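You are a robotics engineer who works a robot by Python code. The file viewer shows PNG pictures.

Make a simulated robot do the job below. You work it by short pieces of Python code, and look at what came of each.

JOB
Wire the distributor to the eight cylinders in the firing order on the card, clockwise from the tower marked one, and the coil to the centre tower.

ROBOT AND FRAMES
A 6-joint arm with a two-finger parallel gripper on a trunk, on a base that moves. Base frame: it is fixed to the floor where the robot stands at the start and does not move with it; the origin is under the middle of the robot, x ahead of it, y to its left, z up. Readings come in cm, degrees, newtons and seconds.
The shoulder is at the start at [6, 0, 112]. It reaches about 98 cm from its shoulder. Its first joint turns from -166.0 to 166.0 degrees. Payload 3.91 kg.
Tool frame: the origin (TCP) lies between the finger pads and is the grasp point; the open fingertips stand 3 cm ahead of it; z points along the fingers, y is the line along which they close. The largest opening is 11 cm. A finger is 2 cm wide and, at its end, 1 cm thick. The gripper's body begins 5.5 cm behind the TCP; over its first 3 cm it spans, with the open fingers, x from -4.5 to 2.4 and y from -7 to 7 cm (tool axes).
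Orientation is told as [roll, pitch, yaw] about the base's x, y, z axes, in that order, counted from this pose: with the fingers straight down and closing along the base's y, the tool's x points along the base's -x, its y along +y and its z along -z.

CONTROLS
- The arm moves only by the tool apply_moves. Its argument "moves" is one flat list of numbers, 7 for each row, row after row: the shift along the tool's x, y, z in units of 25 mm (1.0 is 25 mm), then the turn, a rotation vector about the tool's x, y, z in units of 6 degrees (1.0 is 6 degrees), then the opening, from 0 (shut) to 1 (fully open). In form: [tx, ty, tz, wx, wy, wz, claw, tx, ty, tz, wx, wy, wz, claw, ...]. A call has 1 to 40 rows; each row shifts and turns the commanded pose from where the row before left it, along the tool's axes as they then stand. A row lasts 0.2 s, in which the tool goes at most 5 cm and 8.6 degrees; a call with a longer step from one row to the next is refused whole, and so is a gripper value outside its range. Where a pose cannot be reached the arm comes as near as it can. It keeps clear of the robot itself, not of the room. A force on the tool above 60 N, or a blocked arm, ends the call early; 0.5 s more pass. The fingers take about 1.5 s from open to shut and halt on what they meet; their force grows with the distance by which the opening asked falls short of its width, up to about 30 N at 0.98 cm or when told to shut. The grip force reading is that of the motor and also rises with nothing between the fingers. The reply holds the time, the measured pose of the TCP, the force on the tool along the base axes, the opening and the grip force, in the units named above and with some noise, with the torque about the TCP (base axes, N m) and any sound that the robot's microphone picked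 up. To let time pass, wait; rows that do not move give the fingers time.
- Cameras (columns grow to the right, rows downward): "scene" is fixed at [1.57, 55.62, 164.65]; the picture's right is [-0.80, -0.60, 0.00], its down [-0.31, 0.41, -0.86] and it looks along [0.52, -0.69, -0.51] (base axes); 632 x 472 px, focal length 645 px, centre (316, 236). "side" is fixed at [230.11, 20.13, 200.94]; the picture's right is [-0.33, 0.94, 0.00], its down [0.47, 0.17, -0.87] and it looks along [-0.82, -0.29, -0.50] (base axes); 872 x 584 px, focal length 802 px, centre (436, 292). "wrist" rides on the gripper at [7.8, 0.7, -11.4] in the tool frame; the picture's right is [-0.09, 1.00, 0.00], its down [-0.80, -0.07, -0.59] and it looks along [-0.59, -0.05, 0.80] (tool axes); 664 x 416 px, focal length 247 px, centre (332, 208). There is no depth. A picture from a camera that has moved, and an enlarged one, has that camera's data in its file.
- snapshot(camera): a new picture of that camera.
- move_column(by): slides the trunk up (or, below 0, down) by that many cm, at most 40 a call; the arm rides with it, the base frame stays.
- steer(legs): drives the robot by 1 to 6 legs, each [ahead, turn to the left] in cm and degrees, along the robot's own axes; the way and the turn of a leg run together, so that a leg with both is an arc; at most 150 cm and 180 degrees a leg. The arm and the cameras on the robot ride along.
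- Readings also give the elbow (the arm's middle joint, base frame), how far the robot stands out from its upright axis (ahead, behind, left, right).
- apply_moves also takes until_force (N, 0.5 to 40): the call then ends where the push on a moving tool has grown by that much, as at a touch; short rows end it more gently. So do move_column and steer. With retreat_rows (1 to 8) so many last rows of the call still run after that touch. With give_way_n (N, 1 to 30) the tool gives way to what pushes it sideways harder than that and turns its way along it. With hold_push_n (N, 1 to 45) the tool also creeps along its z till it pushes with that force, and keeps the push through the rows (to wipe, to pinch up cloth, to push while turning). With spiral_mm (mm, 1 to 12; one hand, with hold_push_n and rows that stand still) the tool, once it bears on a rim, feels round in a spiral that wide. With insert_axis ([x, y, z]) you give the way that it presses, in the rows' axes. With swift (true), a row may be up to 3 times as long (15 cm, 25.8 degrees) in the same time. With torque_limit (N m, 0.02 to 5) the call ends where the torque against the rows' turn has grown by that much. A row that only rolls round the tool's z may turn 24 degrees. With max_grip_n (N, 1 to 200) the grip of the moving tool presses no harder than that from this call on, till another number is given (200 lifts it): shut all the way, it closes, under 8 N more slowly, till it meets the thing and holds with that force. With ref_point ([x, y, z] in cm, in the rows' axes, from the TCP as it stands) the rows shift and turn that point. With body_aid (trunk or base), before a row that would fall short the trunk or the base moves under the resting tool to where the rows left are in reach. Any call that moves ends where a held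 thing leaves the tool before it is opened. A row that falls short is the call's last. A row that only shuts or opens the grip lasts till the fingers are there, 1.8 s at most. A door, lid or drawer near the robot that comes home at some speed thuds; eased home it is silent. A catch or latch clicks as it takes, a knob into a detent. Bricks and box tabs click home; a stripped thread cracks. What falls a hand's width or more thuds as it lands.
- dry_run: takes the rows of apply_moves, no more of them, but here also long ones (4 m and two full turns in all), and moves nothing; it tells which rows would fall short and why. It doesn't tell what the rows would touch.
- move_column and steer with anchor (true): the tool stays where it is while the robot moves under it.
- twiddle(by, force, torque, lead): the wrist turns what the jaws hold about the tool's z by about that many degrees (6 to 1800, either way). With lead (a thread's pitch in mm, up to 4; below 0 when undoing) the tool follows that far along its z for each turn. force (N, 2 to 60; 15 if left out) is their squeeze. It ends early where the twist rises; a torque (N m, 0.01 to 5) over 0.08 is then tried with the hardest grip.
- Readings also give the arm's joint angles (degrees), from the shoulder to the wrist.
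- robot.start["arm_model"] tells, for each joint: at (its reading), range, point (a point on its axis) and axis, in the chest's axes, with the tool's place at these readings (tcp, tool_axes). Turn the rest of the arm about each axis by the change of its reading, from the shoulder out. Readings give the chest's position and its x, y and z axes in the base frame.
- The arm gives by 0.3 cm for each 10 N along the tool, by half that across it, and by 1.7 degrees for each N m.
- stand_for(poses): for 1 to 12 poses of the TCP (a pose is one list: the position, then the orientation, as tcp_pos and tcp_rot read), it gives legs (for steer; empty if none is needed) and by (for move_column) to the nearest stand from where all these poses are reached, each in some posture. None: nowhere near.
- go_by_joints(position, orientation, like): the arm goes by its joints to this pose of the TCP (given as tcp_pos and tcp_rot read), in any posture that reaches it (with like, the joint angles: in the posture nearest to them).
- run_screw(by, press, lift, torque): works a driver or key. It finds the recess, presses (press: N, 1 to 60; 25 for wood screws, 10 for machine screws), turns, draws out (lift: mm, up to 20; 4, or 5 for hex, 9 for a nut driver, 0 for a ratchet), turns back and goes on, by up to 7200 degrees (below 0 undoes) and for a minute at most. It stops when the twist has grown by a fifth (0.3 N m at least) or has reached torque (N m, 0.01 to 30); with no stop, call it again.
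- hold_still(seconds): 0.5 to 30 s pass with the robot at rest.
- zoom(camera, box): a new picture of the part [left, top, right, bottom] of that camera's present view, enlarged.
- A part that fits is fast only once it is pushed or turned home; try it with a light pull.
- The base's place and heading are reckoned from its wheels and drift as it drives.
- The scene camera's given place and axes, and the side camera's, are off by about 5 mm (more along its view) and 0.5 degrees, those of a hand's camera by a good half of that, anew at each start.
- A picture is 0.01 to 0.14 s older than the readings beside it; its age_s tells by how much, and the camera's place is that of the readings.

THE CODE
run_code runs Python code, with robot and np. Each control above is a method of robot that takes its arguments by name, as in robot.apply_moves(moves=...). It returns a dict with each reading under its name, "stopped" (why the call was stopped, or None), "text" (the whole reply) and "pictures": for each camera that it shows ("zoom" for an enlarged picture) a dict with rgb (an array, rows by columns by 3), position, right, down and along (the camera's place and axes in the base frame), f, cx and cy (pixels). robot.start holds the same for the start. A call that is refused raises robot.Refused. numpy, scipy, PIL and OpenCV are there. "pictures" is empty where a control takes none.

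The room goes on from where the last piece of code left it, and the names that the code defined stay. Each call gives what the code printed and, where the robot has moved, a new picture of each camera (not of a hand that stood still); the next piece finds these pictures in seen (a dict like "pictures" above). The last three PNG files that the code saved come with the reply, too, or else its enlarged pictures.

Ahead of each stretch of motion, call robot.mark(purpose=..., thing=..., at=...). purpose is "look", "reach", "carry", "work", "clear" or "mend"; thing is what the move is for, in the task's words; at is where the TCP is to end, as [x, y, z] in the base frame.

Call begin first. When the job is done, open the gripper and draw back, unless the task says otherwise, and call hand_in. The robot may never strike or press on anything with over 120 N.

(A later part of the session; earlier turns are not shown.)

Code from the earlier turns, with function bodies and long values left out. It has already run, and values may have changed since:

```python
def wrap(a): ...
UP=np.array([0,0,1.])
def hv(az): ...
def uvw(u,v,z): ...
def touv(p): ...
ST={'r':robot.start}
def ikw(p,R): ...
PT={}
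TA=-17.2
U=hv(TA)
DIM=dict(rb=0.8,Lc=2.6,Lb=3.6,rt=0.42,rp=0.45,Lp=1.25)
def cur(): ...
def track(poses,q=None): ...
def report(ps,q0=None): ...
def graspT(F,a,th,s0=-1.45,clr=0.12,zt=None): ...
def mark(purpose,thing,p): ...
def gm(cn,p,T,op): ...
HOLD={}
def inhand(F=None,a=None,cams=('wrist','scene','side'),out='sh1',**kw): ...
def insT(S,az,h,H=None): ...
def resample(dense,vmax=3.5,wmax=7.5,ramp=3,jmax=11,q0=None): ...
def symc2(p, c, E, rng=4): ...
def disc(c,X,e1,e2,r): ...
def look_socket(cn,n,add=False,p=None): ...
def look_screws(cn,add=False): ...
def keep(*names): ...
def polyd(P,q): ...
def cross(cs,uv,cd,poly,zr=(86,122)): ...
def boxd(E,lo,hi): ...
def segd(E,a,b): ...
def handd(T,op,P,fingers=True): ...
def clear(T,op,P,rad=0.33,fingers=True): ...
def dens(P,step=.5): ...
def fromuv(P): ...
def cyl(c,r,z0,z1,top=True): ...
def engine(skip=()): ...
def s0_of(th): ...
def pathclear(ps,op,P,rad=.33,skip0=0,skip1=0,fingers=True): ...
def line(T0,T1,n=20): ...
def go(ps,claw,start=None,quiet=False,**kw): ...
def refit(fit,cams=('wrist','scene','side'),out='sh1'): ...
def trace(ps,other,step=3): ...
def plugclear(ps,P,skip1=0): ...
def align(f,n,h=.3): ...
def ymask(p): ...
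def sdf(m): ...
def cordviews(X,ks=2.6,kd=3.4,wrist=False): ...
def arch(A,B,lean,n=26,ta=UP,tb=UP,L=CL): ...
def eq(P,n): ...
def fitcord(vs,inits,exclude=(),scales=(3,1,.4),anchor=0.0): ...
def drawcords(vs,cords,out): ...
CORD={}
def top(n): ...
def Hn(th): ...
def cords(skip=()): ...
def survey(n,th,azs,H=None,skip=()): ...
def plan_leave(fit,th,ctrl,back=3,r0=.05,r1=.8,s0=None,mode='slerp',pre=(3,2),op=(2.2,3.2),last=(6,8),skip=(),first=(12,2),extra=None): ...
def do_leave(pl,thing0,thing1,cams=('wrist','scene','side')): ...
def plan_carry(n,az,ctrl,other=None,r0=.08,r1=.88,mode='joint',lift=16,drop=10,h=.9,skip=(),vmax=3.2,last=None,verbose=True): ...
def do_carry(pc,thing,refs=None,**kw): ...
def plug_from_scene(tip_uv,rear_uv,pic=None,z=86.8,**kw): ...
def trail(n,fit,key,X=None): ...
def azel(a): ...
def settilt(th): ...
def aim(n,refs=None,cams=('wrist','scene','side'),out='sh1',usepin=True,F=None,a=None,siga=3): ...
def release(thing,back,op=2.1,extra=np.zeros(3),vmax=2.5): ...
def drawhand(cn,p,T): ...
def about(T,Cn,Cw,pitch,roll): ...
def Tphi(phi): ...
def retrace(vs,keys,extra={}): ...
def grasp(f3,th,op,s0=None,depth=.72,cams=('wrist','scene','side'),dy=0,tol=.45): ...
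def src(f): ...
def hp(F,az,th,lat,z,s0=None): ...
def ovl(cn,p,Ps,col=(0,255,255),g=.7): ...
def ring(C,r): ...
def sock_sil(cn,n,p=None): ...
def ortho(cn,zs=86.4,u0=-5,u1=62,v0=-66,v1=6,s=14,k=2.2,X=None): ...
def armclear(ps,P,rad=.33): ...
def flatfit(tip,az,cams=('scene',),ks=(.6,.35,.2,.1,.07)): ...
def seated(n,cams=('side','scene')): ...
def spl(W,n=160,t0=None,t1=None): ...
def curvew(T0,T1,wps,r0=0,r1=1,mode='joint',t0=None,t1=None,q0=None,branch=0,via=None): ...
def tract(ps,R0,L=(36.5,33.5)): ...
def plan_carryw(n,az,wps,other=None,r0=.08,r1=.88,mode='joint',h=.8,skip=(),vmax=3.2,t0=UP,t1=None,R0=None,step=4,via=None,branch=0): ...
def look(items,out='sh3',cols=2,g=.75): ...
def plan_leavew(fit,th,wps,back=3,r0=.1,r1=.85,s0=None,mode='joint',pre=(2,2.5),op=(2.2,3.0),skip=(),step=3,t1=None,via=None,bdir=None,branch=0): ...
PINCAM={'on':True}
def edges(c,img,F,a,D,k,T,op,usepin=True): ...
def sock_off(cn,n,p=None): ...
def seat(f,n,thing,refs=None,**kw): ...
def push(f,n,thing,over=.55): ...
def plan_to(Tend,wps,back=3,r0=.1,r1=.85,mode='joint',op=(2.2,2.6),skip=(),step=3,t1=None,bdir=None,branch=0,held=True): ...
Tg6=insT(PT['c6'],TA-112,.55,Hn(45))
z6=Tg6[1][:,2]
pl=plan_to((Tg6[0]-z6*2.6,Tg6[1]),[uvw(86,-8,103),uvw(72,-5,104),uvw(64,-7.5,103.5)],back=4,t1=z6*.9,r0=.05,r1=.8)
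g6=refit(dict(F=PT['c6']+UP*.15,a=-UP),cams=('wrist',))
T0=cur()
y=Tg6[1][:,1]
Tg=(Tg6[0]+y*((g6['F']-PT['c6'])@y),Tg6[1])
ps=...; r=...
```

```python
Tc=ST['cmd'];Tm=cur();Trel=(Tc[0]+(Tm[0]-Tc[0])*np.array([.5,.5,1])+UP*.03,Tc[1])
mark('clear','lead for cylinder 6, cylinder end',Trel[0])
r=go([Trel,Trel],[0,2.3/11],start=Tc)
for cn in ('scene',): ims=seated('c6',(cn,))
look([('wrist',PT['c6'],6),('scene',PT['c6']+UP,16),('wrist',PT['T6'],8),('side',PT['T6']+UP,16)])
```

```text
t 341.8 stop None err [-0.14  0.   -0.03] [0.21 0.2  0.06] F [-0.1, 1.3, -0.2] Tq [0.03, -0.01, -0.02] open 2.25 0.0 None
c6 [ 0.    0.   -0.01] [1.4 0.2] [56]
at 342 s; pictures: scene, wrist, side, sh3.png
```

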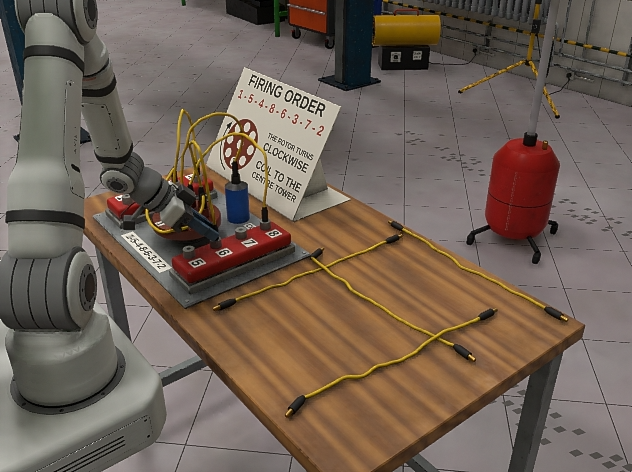

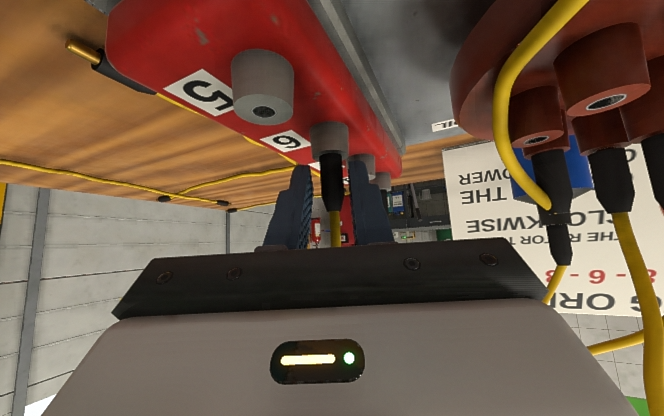

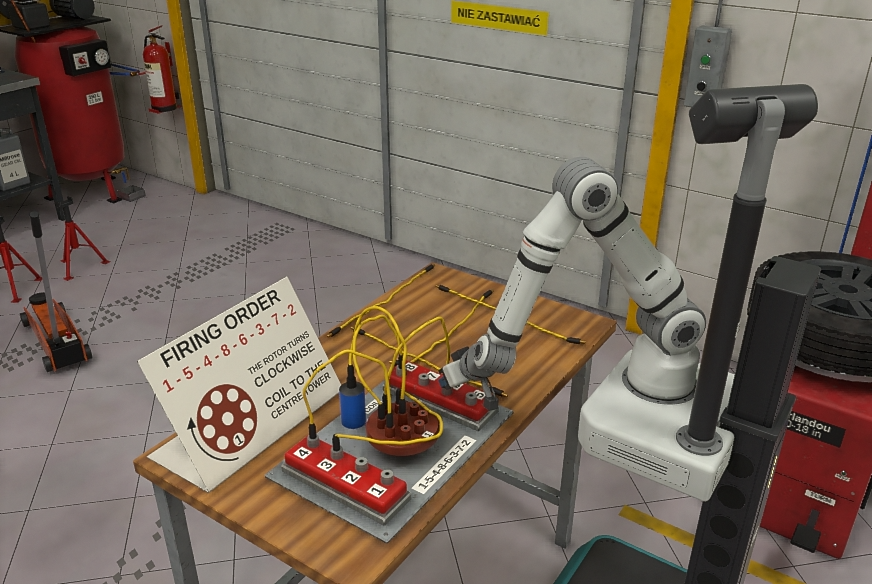

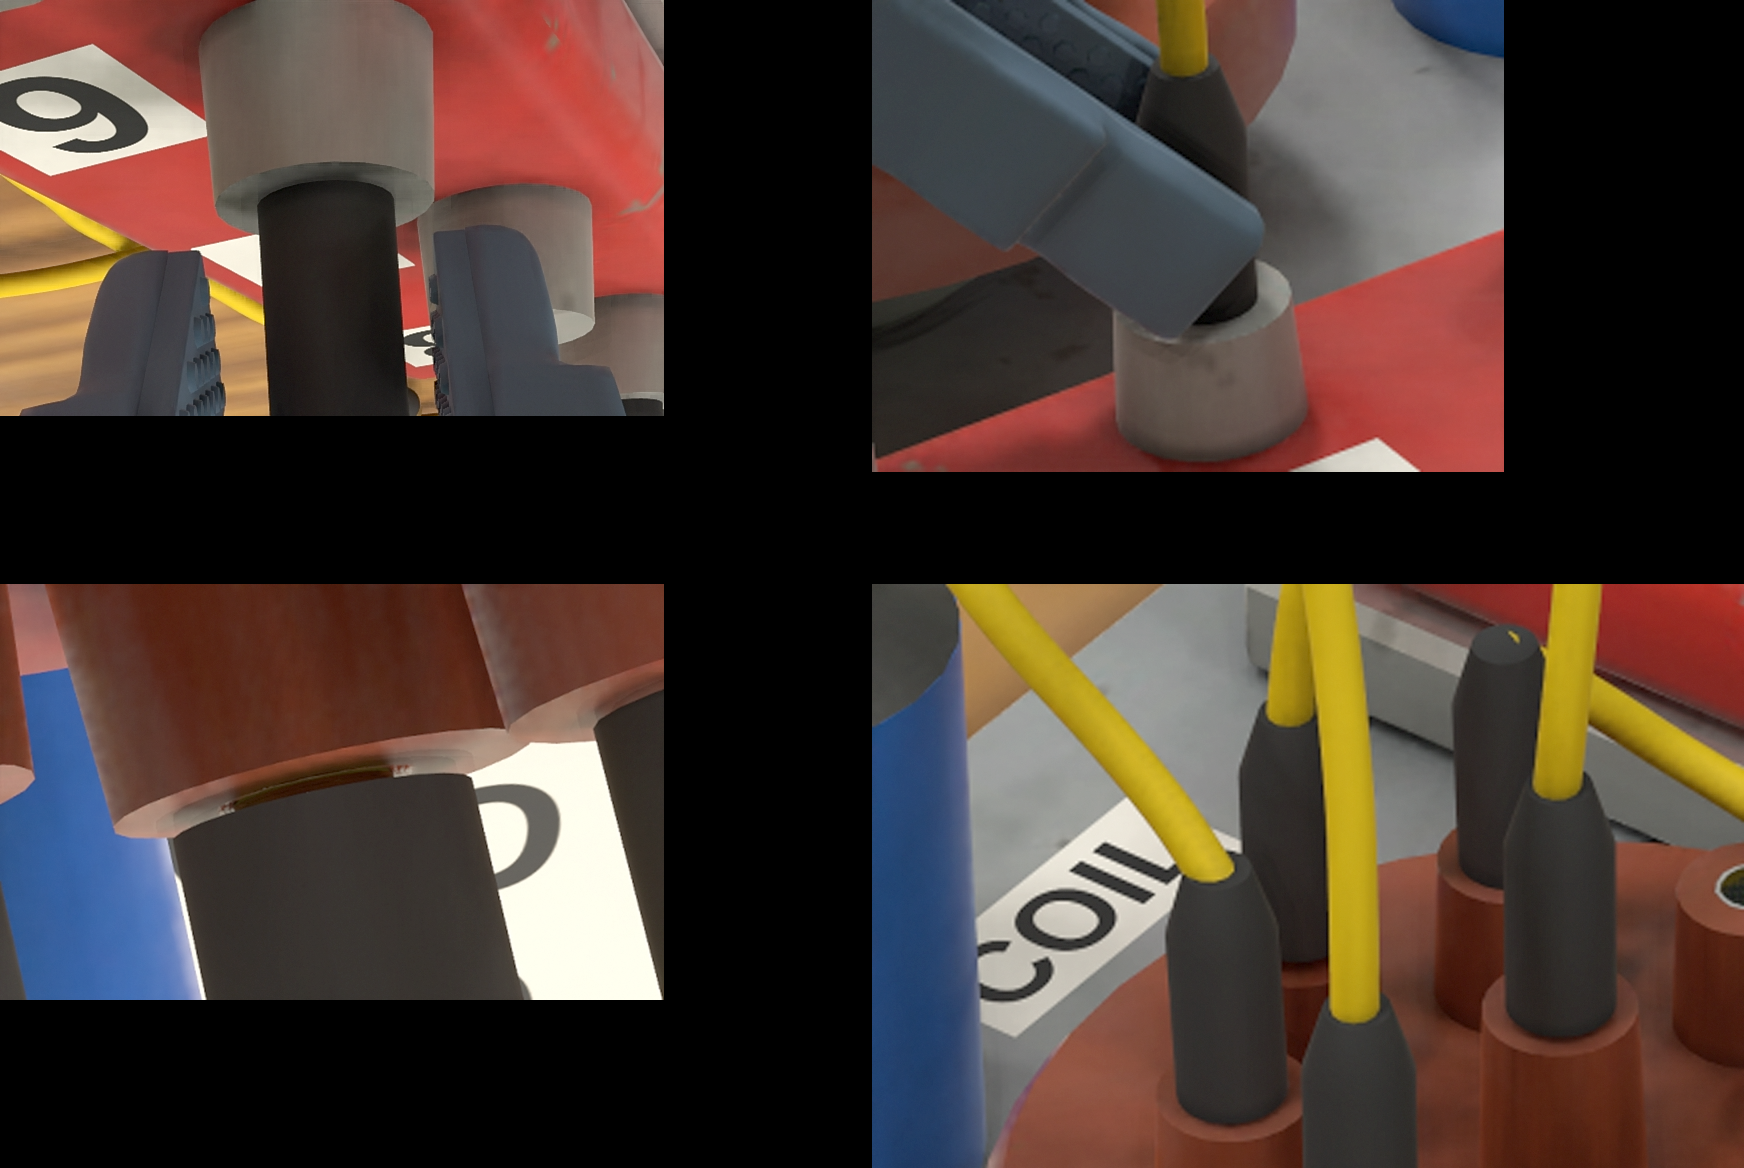

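```python
fF=flatfit(uvw(15,-1.8,86.8),107,cams=('scene','side'))
vs=cordviews(uvw(72,-18,102),ks=3,kd=4,wrist=True);retrace(vs,['3']);drawcords(vs,CORD,'sh2')
for th in (45,50,55): survey('T7',th,[-70,-80,-90,-100])
Tg=graspT(fF['F'],fF['a'],50,s0_of(50));Tpre=(Tg[0]-Tg[1][:,2]*2+UP*2.5,Tg[1])
pl=plan_to(Tpre,[uvw(56,-5,107),uvw(38,-5,108),uvw(22,-7,101)],back=4,t1=-UP*.8-U*.3,r0=.08,r1=.85,op=(2.3,3.0),held=False)
```

```text
F [51.31 -0.8  86.79] [91.5 -0.2] sd [0.01 0.01 0.01 0.29 0.32] [70, 91]
uv [15.22 -2.99 86.79] 108.69999999999999
3 [155] [[72.0, -20.0, 98.0], [69.0, -17.0, 95.0], [69.0, -13.0, 93.0], [71.0, -9.0, 93.0], [75.0, -8.0, 94.0], [80.0, -9.0, 95.0], [83.0, -13.0, 95.0], [86.0, -17.0, 96.0], [89.0, -21.0, 97.0]]
T7 45 -70 eng (0.7, 'fing') noF (4.7, 'body') cord (0.2, 'fing') [ -50.   29.  130. -132.   28.  158.]
T7 45 -80 eng (0.9, 'fing') noF (5.8, 'body') cord (0.3, 'fing') [ -53.   30.  127. -112.   32.  150.]
T7 45 -90 eng (1.1, 'fing') noF (5.2, 'body') cord (0.4, 'fing') [-55.  32. 123. -96.  36. 144.]
T7 45 -100 eng (0.9, 'fing') noF (4.7, 'body') cord (0.6, 'fing') [-57.  34. 118. -82.  41. 140.]
T7 50 -70 eng (0.6, 'fing') noF (4.8, 'body') cord (0.3, 'fing') [ -49.   28.  128. -123.   22.  148.]
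T7 50 -80 eng (0.9, 'fing') noF (5.5, 'body') cord (0.4, 'fing') [ -52.   29.  125. -103.   26.  139.]
T7 50 -90 eng (1.1, 'fing') noF (4.9, 'body') cord (0.5, 'fing') [-54.  31. 122. -88.  32. 134.]
T7 50 -100 eng (0.9, 'fing') noF (4.5, 'body') cord (0.6, 'fing') [-56.  33. 117. -75.  37. 132.]
T7 55 -70 eng (0.5, 'fing') noF (4.9, 'body') cord (0.3, 'fing') [ -48.   28.  125. -106.   16.  130.]
T7 55 -80 eng (0.8, 'fing') noF (5.2, 'body') cord (0.4, 'fing') [-50.  29. 123. -89.  22. 124.]
T7 55 -90 eng (1.1, 'fing') noF (4.7, 'body') cord (0.6, 'fing') [-52.  30. 120. -77.  28. 122.]
T7 55 -100 eng (0.8, 'fing') noF (4.3, 'body') cord (0.7, 'fing') [-54.  32. 116. -67.  34. 122.]
rows 26 margin 10.8 min|q5| 43.5 max dq [ 5.  5.  3.  7.  4. 10.] end [ 15.  44. 113. -27.  70. -13.]
cords ((3.0, 'fing'), 2) engine ((3.4, 'fing'), 2) arm (9.6, 13) (15.8, 0)
[ 60. -13.  98.] cam [ 67.   1. 101.] tool -112 -45 [-53.  29. 130. -83.  43. 150.] (1.0, 'fing') (0.4, 'fing')
[ 60.  -8. 104.] cam [ 66.   6. 107.] tool -113 -45 [-59.  18. 134. -71.  48. 141.] (4.1, 'fing') (5.9, 'fing')
[ 53.  -4. 108.] cam [ 61.   8. 111.] tool -136 -45 [-57.  10. 136. -53.  60. 111.] (9.3, 'body') (11.9, 'fing')
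[ 46.  -4. 109.] cam [ 55.   7. 114.] tool -160 -45 [-47.   9. 136. -43.  67.  86.] (10.4, 'body') (15.2, 'body')
[ 40.  -5. 108.] cam [ 50.   3. 117.] tool 176 -44 [-34.  12. 133. -37.  71.  61.] (9.5, 'wrist') (16.2, 'body')
[ 34.  -6. 107.] cam [ 44.  -2. 118.] tool 153 -43 [-20.  17. 129. -31.  74.  35.] (10.6, 'wrist') (18.2, 'body')
[ 28.  -6. 105.] cam [ 35.  -6. 119.] tool 131 -42 [ -5.  23. 124. -26.  77.  11.] (17.9, 'wrist') (22.5, 'body')
[ 21.  -7. 100.] cam [ 24. -10. 115.] tool 110 -40 [ 10.  33. 117. -22.  77. -13.] (28.4, 'wrist') (27.4, 'body')
[17. -8. 93.] cam [ 19. -11. 108.] tool 109 -40 [ 15.  43. 113. -27.  70. -13.] (32.1, 'wrist') (29.4, 'body')
[17. -8. 93.] cam [ 19. -11. 107.] tool 109 -40 [ 15.  44. 113. -27.  70. -13.] (32.4, 'wrist') (29.6, 'body')
at 342 s; pictures: sh1.png, sh2.png
```

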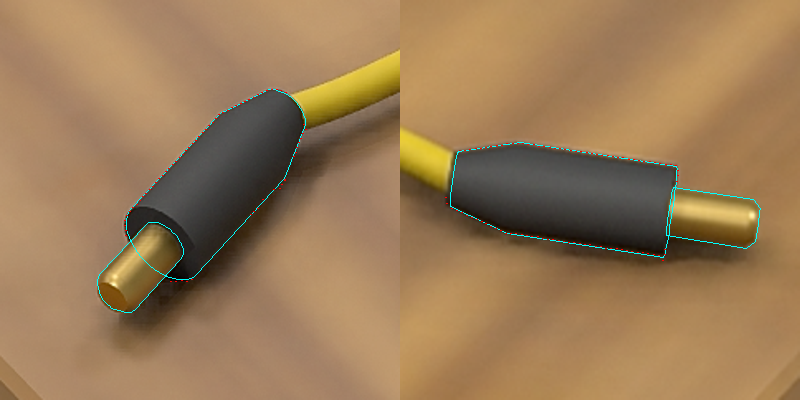

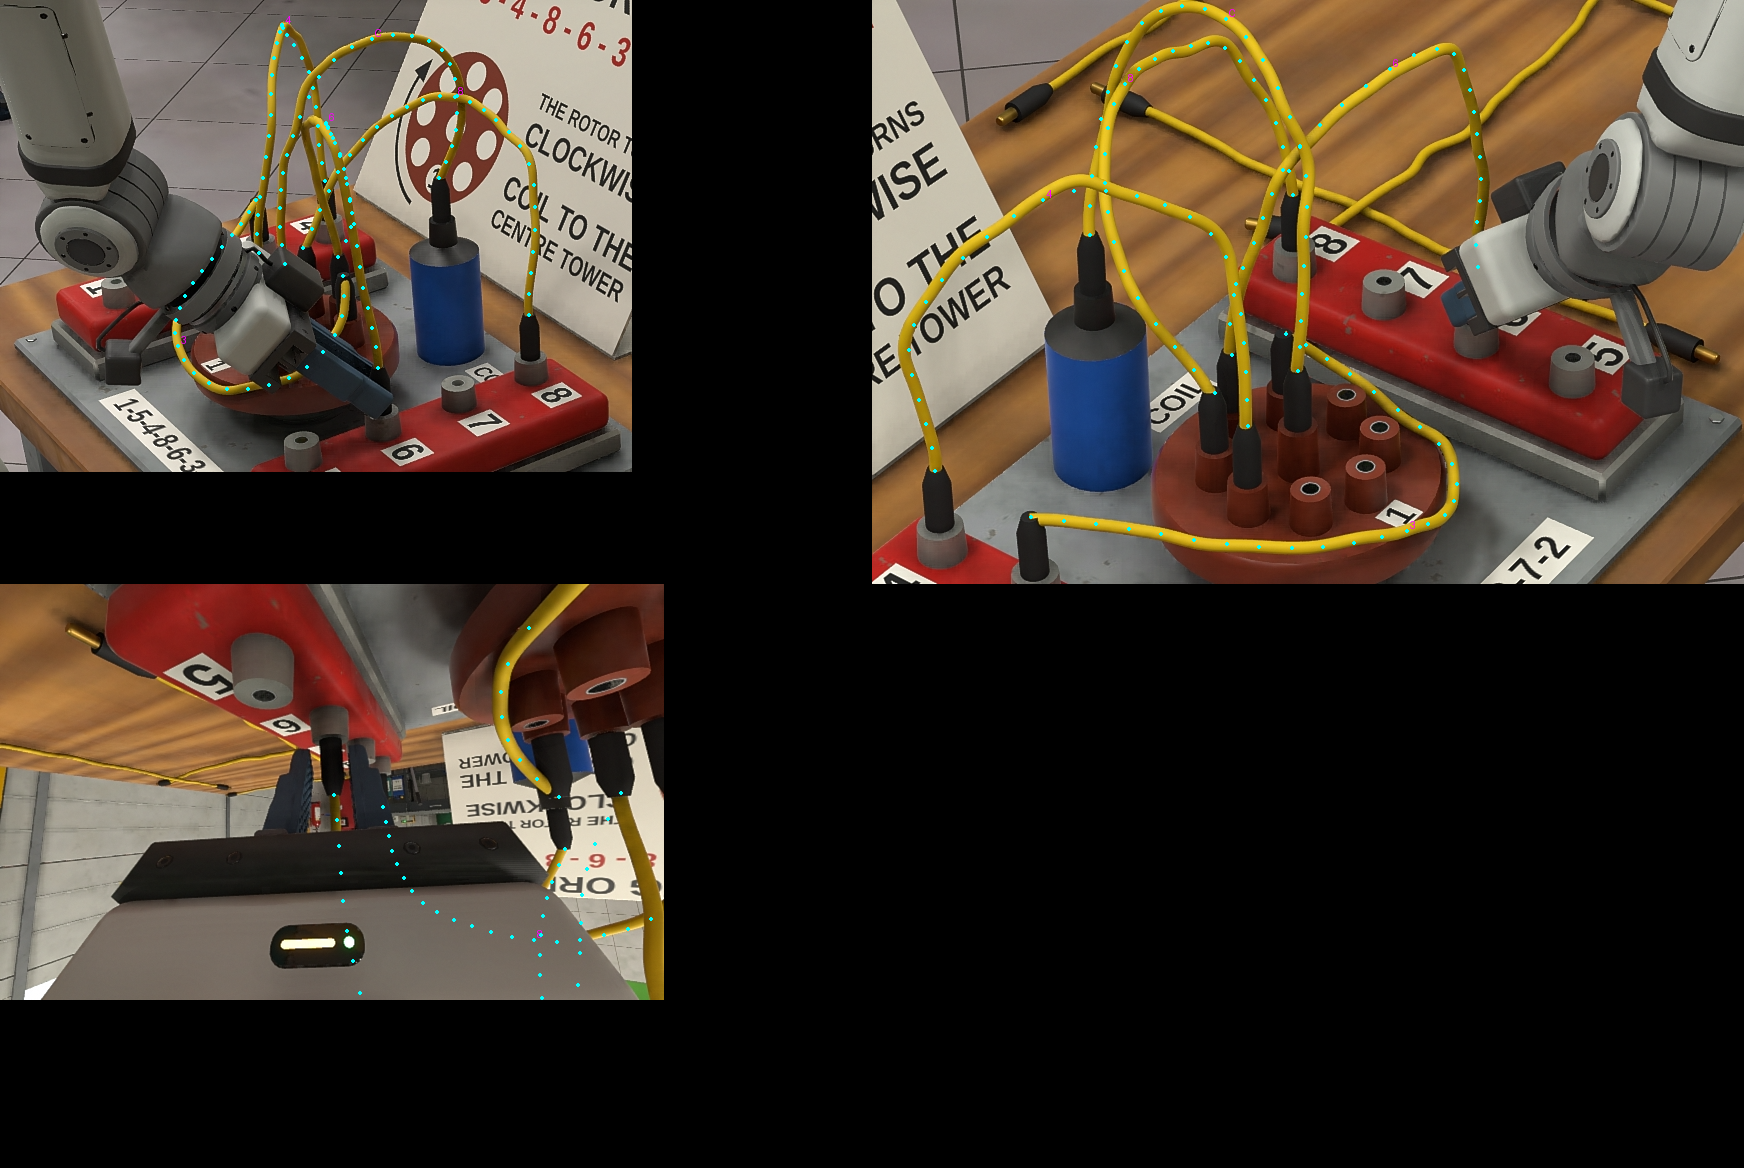

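```python
mark('reach','lead for cylinder 7, distributor end',Tg[0])
r=go(pl['ps'],pl['ops']/11,start=pl['Trel'])
f3=refit(fF)
```

```text
t 347.5 stop None err [-0.24 -0.22  0.05] [0.05 0.03 0.22] F [0.4, -0.4, 0.3] Tq [0.0, -0.04, -0.02] open 2.94 0.2 None
moved [-0.01 -0.07  0.01] F [51.31 -0.87 86.8 ] [91.8  0.2] [110, 59, 91] [0.01 0.01 0.01 0.21 0.34]
at 347 s; pictures: scene, wrist, side, sh1.png, wz.png
```

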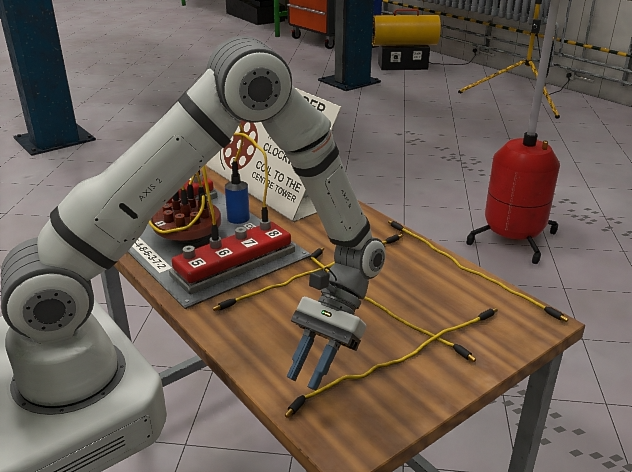

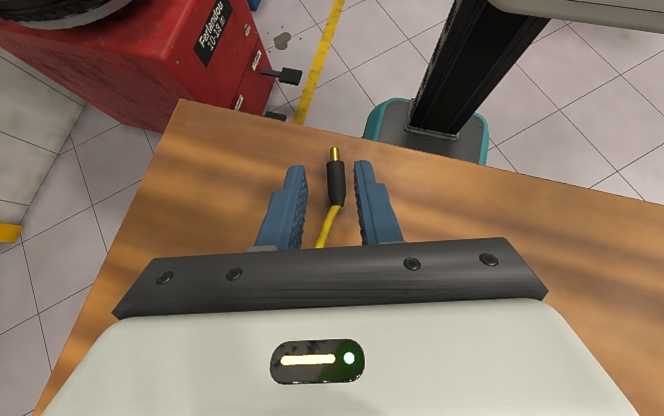

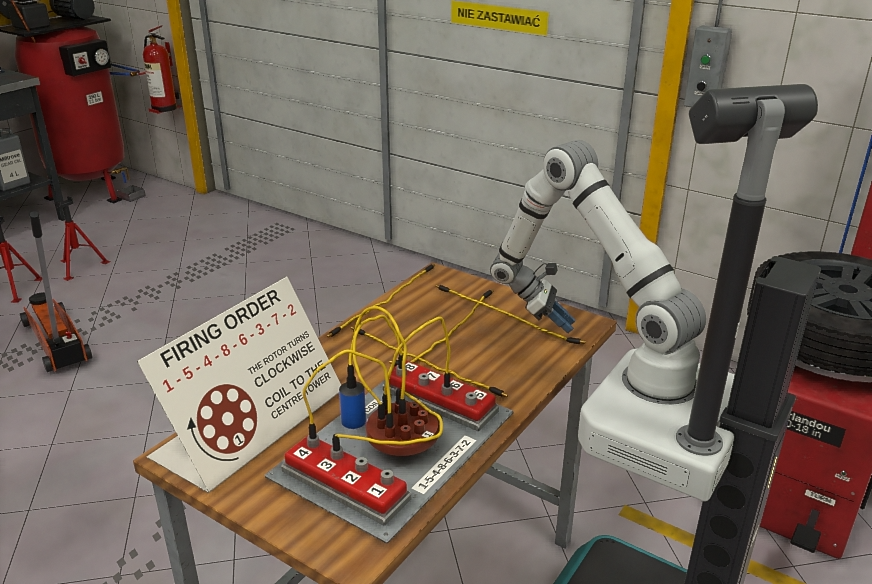

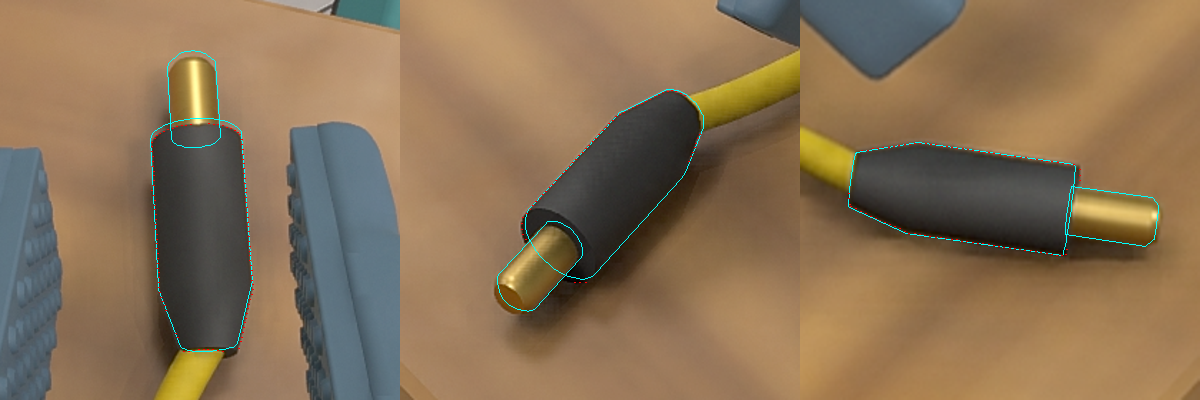

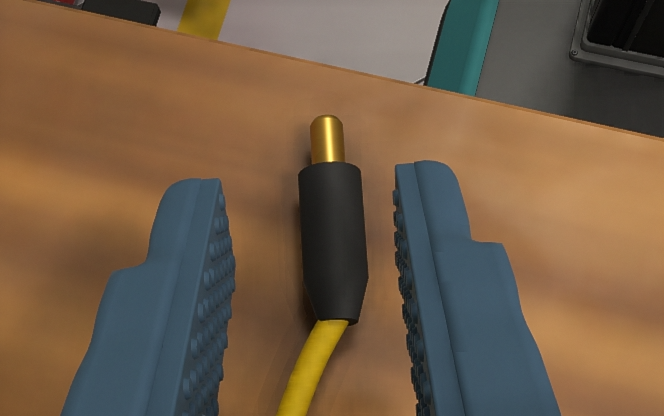

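```python
f=grasp(f3,50,3.0,depth=.66,cams=('wrist','side'))
if f is not None:
    settilt(50); print(HOLD)
    Th=insT(PT['T7'],TA-92,DIM['Lp']+.8);hin=hv(TA-92);print(touv(Th[0]))
    pc=plan_carryw('T7',-92,[uvw(17,-6,103),uvw(25,-4,115),uvw(45,-3,111),uvw(62,-4,104),Th[0]-hin*6+UP*.8],r0=.3,r1=.93,mode='slerp',t1=hin*.9-UP*.2,R0=uvw(12.4,-46.5,86.8),step=3)
```

```text
t 349.7 stop None err [-0.11  0.04  0.14] [ 0.15  0.11 -0.11] F [0.2, -0.2, 0.7] Tq [0.0, 0.0, 0.04] open 2.94 0.0 None
open 1.36 30.0 [0.0, -0.6, -1.6]
in hand F [ 0.45 -0.01  3.91] tilt 49.8 yaw -0.2 sd [0.01 0.01 0.02 0.23 0.52] [59, 37]
moved [-0.13  0.06 -0.04] [91.9  0.3]
{'F': array([ 0.45, -0.  ,  3.91]), 'a': array([0.64, 0.  , 0.77])}
[ 70.38 -14.44 100.42]
rows 32 margin 8.3 min|q5| 28.8 max dq [ 6.  5.  4.  8.  8. 11.] end [-54.  29. 121. -80.  33. 128.]
cords ((1.9, 'fing'), 31) engine ((2.0, 'fing'), 30) plug-eng (1.1, 29) plug-cords (1.1, 31) arm (10.5, 31) (16.6, 31)
seated: eng (1.1, 'fing') cords (0.6, 'fing') [-54.  31. 121. -85.  33. 134.]
[15. -3. 88.] pin 109,0 tool 109,-40 q [ 17.  47. 114. -29.  66. -11.] c (32.4, 'wrist') trail [ 13. -43.]
[15. -3. 95.] pin 109,0 tool 109,-40 q [ 16.  37. 116. -27.  73. -15.] c (33.1, 'wrist') trail [ 13. -42.]
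[ 17.  -2. 105.] pin 109,0 tool 109,-40 q [ 14.  26. 117. -25.  83. -19.] c (32.7, 'wrist') trail [ 13. -37.]
[ 23.  -1. 112.] pin 108,-2 tool 109,-42 q [  8.  14. 118. -19.  92. -18.] c (29.6, 'body') trail [ 16. -29.]
[ 32.  -1. 113.] pin 106,-15 tool 109,-55 q [ -3.   5. 123.  -9.  86.  -8.] c (23.1, 'body') trail [ 19. -23.]
[ 41.  -2. 109.] pin 104,-33 tool 115,-73 q [-17.  -0. 130.  -2.  67.   8.] c (16.0, 'body') trail [ 22. -20.]
[ 50.  -3. 104.] pin 102,-53 tool -136,-85 q [-34.  -1. 137.  -8.  44.  33.] c (11.4, 'body') trail [ 27. -18.]
[ 57.  -4. 102.] pin 101,-66 tool -98,-73 q [-46.   3. 139. -27.  31.  66.] c (9.7, 'box') trail [ 30. -16.]
[ 62.  -5. 100.] pin 100,-76 tool -94,-64 q [-55.  10. 137. -51.  29.  99.] c (8.7, 'fing') trail [ 34. -15.]
[69. -8. 98.] pin 99,-87 tool -92,-52 q [-62.  22. 129. -73.  35. 128.] c (5.9, 'fing') trail [ 40. -13.]
[ 70. -16.  97.] pin -108,-90 tool -92,-50 q [-55.  28. 121. -80.  34. 129.] c (2.3, 'fing') trail [ 41. -13.]
[ 70. -17.  97.] pin -108,-90 tool -92,-50 q [-54.  29. 121. -80.  33. 128.] c (1.9, 'fing') trail [ 41. -13.]
at 351 s; pictures: scene, wrist, side, sh1.png
```

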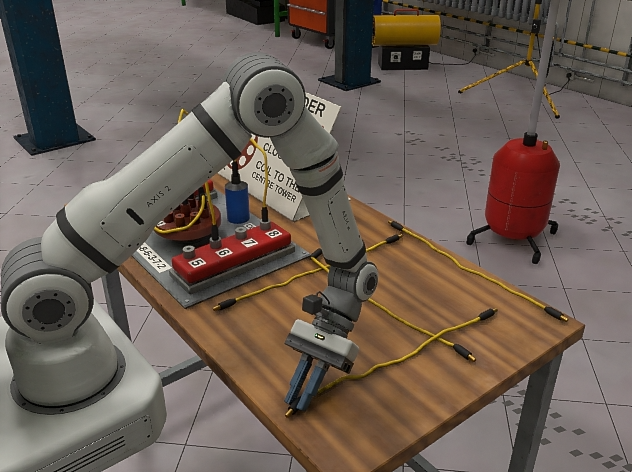

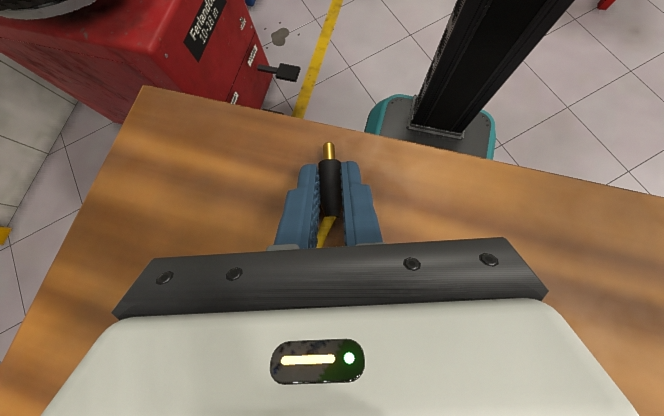

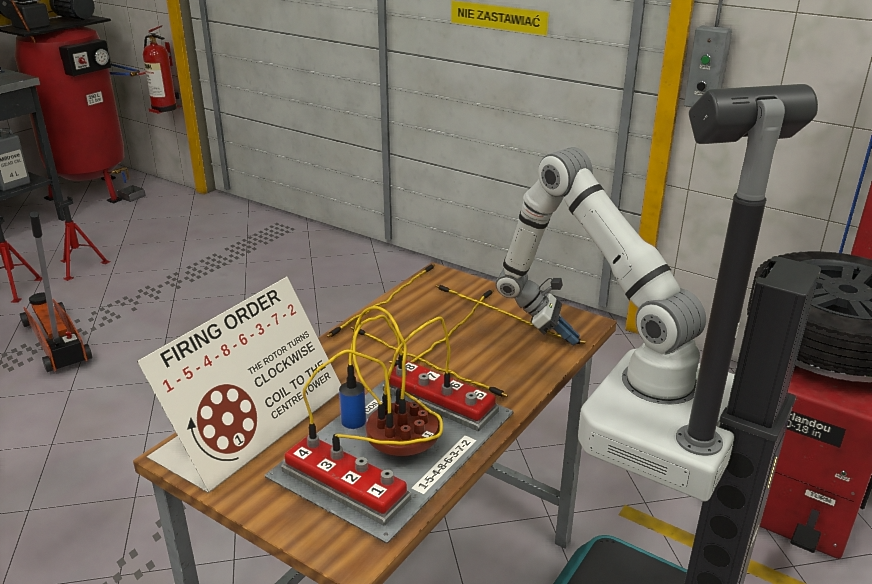

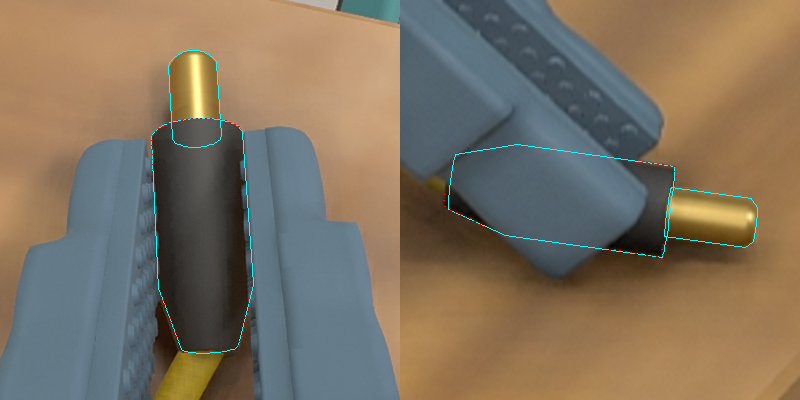

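```python
refs=['T7','T2','T1']
PINCAM['on']=False
if pc['ok']: f=do_carry(pc,'lead for cylinder 7, distributor end',refs)
look([('scene',uvw(55,-16,95),3),('side',uvw(62,-16,98),4)])
```

```text
t 357.5 stop None err [0.08 0.13 0.05] [ 0.17  0.17 -0.3 ] F [0.3, 1.3, -0.1] Tq [0.01, 0.02, -0.04] open 1.36 30.1 None
refs [('T7', [0.01, 0.07]), ('T2', [0.01, 0.1])] shift [ 0.03  0.09 -0.03]
in hand [0.54 0.01 3.73] 47.3 tip-socket [0.18 0.48 0.9 ] lean [0.8 2.7] [87, 12, 17] [0.02 0.04 0.01 0.96 0.43]
at 358 s; pictures: scene, wrist, side, sh1.png, sh3.png
```

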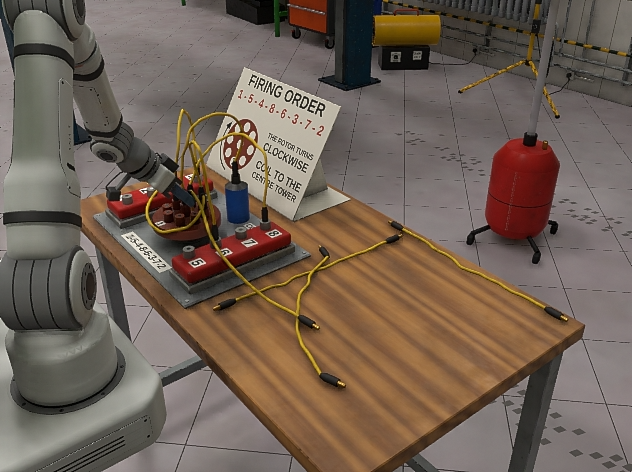

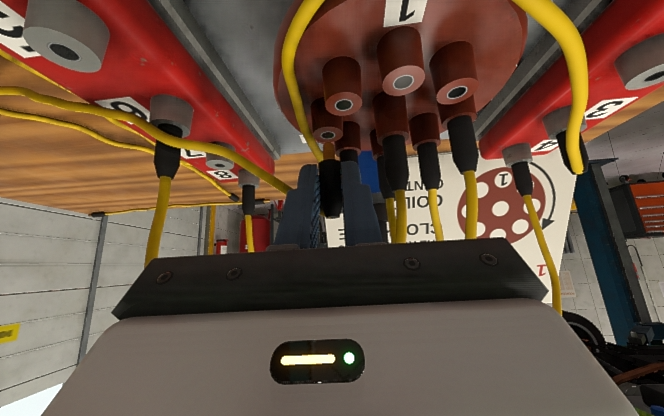

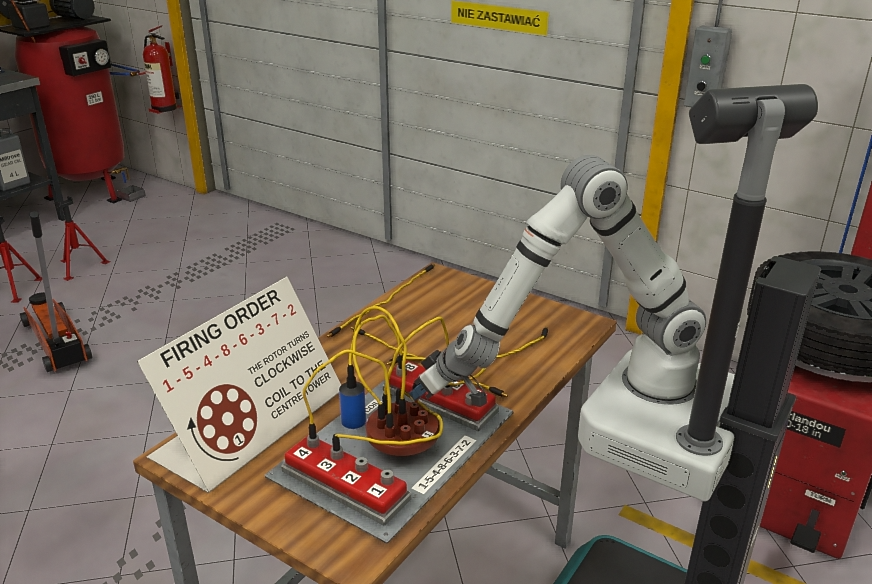

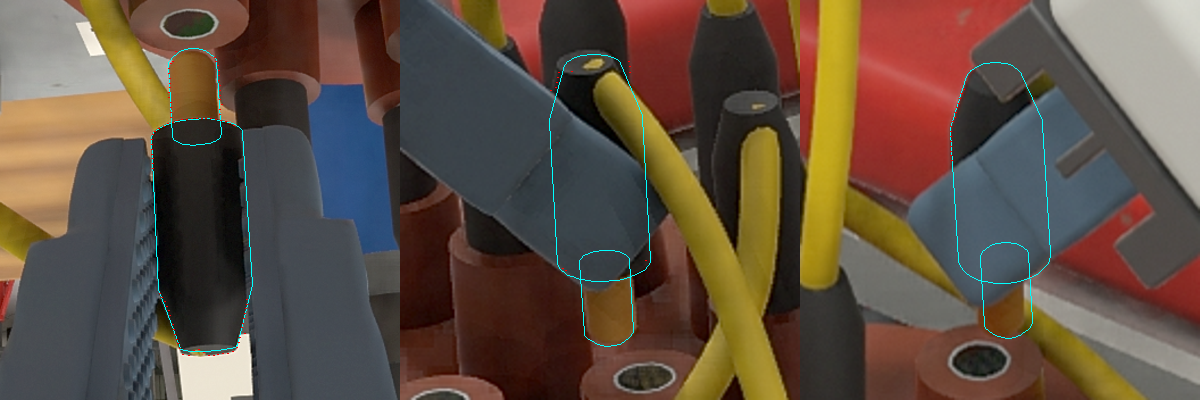

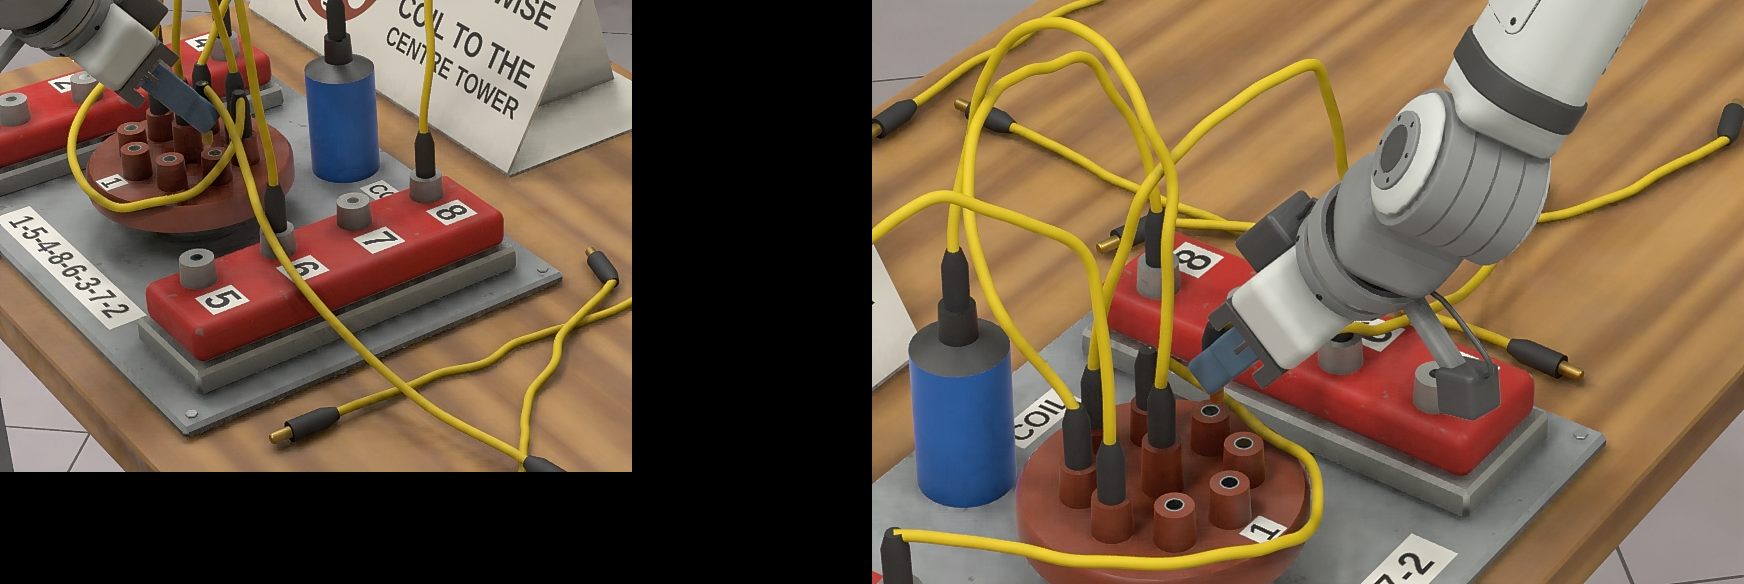

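```python
PINCAM['on']=True
f2=aim('T7',refs)
if np.linalg.norm(f2['tip']-f['tip'])<.2: ok,f=seat(f2,'T7','lead for cylinder 7, distributor end',refs)
```

```text
refs [('T7', [0.01, 0.07]), ('T2', [0.01, 0.1])] shift [ 0.03  0.1  -0.03]
in hand [0.51 0.01 3.76] 48.2 tip-socket [0.16 0.42 0.89] lean [0.6 1.8] [86, 35, 25] [0.01 0.01 0.01 0.31 0.19]
t 358.4 stop None err [ 0.14  0.   -0.07] [-0.23 -0.29  0.45] F [0.4, 0.6, 0.3] Tq [0.02, -0.02, -0.02] open 1.36 30.0 None
refs [('T7', [0.11, -0.06]), ('T2', [0.11, -0.03]), ('T1', [0.08, -0.01])] shift [-0.07  0.13  0.09]
in hand [ 0.49 -0.    3.8 ] 48.3 tip-socket [ 0.05 -0.01  0.34] lean [-0.1 -0.2] [77, 32, 26] [0.01 0.01 0.01 0.38 0.23]
t 359.7 stop None err [-0.18  0.16  0.1 ] [-0.21  0.22  0.02] F [-0.6, 0.1, 3.1] Tq [-0.03, 0.03, -0.04] open 1.36 29.4 None
t 361.3 stop None err [-0.06  0.08  0.65] [-0.84  0.18 -0.06] F [-0.4, -1.0, 12.8] Tq [-0.29, 0.1, -0.06] open 1.36 29.6 snap
in hand F [0.62 0.01 3.77] tilt 48.1 yaw -0.0 sd [0.02 0.04 0.01 0.78 0.43] [62, 15, 10]
face [ 0.05  0.01 -0.02] [-90.5 -89.2] SNAP
at 361 s; pictures: scene, wrist, side, sh2.png, sh1.png
```

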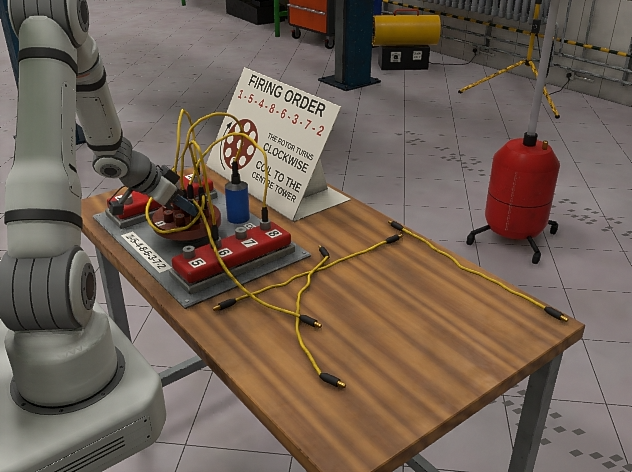

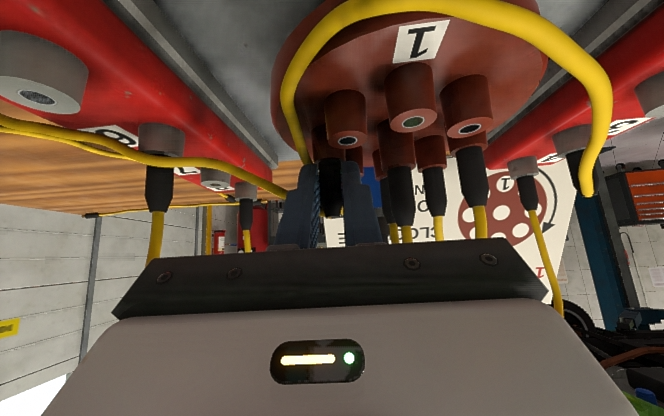

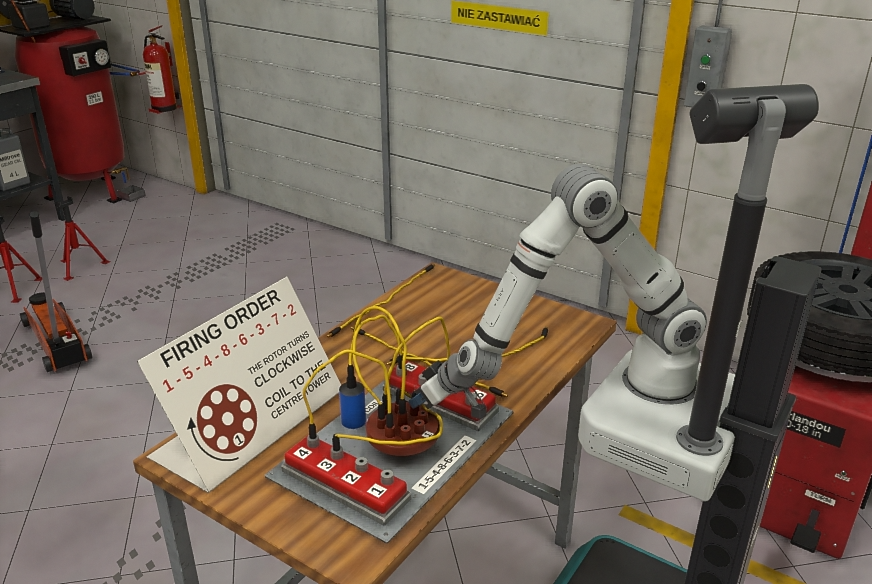

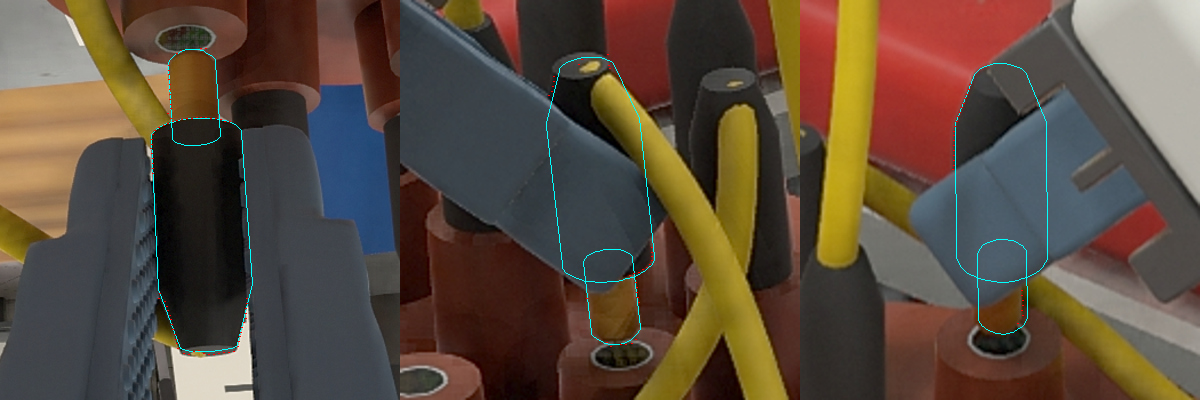

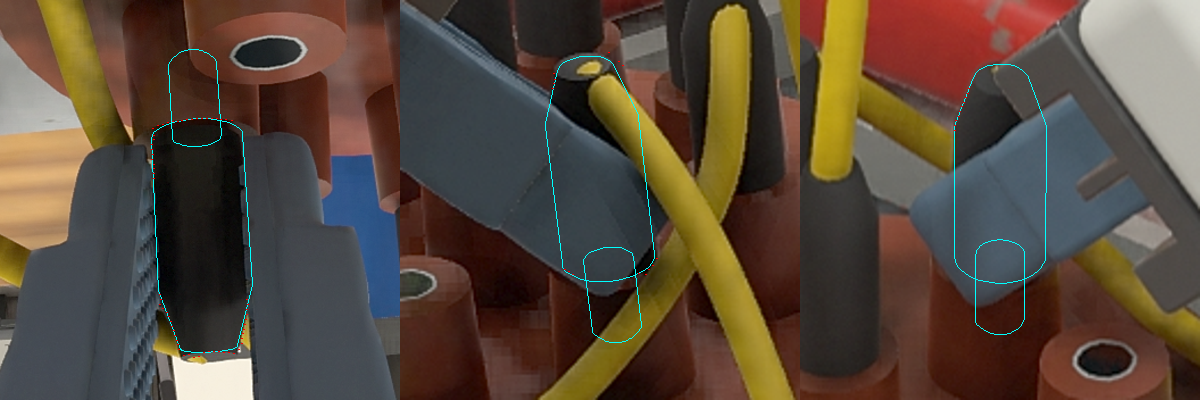

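```python
S_=robot.snapshot(camera='scene')['pictures']['scene']
fit=plug_from_scene((322,325),(300,317),pic=S_,cams=('scene',),pri=lambda F,a:[(F[2]-86.78)/.05])
print(azel(fit['a']))
CORD['7']=eq(np.vstack([top('T7'),fromuv(np.array([(68,-16.5,96.5),(63,-15,95),(59,-13.9,94.3),(53,-13.5,92.5),(46,-14.5,90),(39,-17,88)])),fit['F']-fit['a']*3.5]),26)
vs=cordviews(uvw(52,-18,94),ks=2.2,kd=3,wrist=True);retrace(vs,['7']);drawcords(vs,CORD,'sh2')
ortho('scene',k=1.5).save('sh3.png')
for th in (30,35,40,45,50):
    Tg=graspT(fit['F'],fit['a'],th,s0_of(th));o=handd(Tg,2.8,dens(CORD['7'])[:-3]);s=ikw(*Tg);print(th,{k:round(float(v.min())-.33,1) for k,v in o.items()},'eng',clear(Tg,3,engine(),0),s[0].round(0) if s else None)
for th in (30,40,50): survey('c7',th,[15,0,-15,-30],skip=('7',))
```

```text
F [ 60.96 -21.56  86.78] [-179.5   -2.6] sd [0.04 0.05 0.05 1.22 1.15] [94]
uv [ 30.57 -19.97  86.78] az -162.3
[-179.5   -2.6]
7 [205] [[70.0, -17.0, 98.0], [66.0, -16.0, 96.0], [61.0, -15.0, 95.0], [56.0, -13.0, 94.0], [51.0, -12.0, 93.0], [46.0, -12.0, 92.0], [41.0, -12.0, 92.0], [37.0, -14.0, 90.0], [34.0, -18.0, 88.0]]
30 {'fing': 0.8, 'body': 2.1, 'box': 2.7, 'flange': 6.4, 'wrist': 9.1, 'cam': 10.9} eng (12.3, 'wrist') [-11.  38. 126. -69.  32. -31.]
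35 {'fing': 0.6, 'body': 1.5, 'box': 2.4, 'flange': 5.5, 'wrist': 7.8, 'cam': 10.1} eng (10.4, 'wrist') [-14.  40. 126. -74.  37. -25.]
40 {'fing': 0.5, 'body': 0.8, 'box': 2.3, 'flange': 4.5, 'wrist': 6.5, 'cam': 9.3} eng (8.5, 'wrist') [-16.  41. 126. -76.  41. -20.]
45 {'fing': 0.2, 'body': 0.1, 'box': 2.2, 'flange': 3.5, 'wrist': 5.0, 'cam': 8.3} eng (6.7, 'wrist') [-18.  43. 125. -78.  46. -16.]
50 {'fing': 0.0, 'body': -0.5, 'box': 1.8, 'flange': 2.5, 'wrist': 3.4, 'cam': 7.3} eng (5.0, 'wrist') [-20.  46. 125. -79.  51. -13.]
c7 30 15 eng (2.2, 'fing') noF (4.9, 'body') cord (3.1, 'fing') [  -6.   46.  106.   68.   68. -150.]
c7 30 0 eng (2.2, 'fing') noF (6.3, 'body') cord (3.6, 'fing') [  -5.   42.  117.   83.   60. -155.]
c7 30 -15 eng (2.2, 'fing') noF (4.9, 'body') cord (3.0, 'fing') [  -7.   39.  126.  103.   55. -162.]
c7 30 -30 eng (2.0, 'fing') noF (3.5, 'body') cord (2.4, 'fing') [ -11.   36.  133.  126.   53. -170.]
c7 40 15 eng (2.2, 'fing') noF (4.7, 'body') cord (3.1, 'fing') [  -8.   42.  108.   62.   59. -144.]
c7 40 0 eng (2.2, 'fing') noF (6.0, 'body') cord (3.5, 'fing') [  -8.   38.  117.   77.   51. -147.]
c7 40 -15 eng (2.2, 'fing') noF (4.7, 'body') cord (3.0, 'fing') [ -10.   35.  125.   96.   44. -153.]
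c7 40 -30 eng (2.0, 'fing') noF (3.5, 'body') cord (1.5, 'body') [ -14.   32.  131.  121.   40. -161.]
c7 50 15 eng (2.2, 'fing') noF (4.5, 'body') cord (2.1, 'body') [ -11.   38.  108.   55.   52. -135.]
c7 50 0 eng (2.2, 'fing') noF (5.6, 'body') cord (3.4, 'fing') [ -11.   35.  116.   67.   43. -135.]
c7 50 -15 eng (2.2, 'fing') noF (4.5, 'body') cord (1.9, 'body') [ -13.   32.  123.   84.   34. -138.]
c7 50 -30 eng (2.0, 'fing') noF (3.5, 'body') cord (0.2, 'body') [ -16.   29.  128.  108.   27. -145.]
at 361 s; pictures: sh1.png, sh2.png, sh3.png
```

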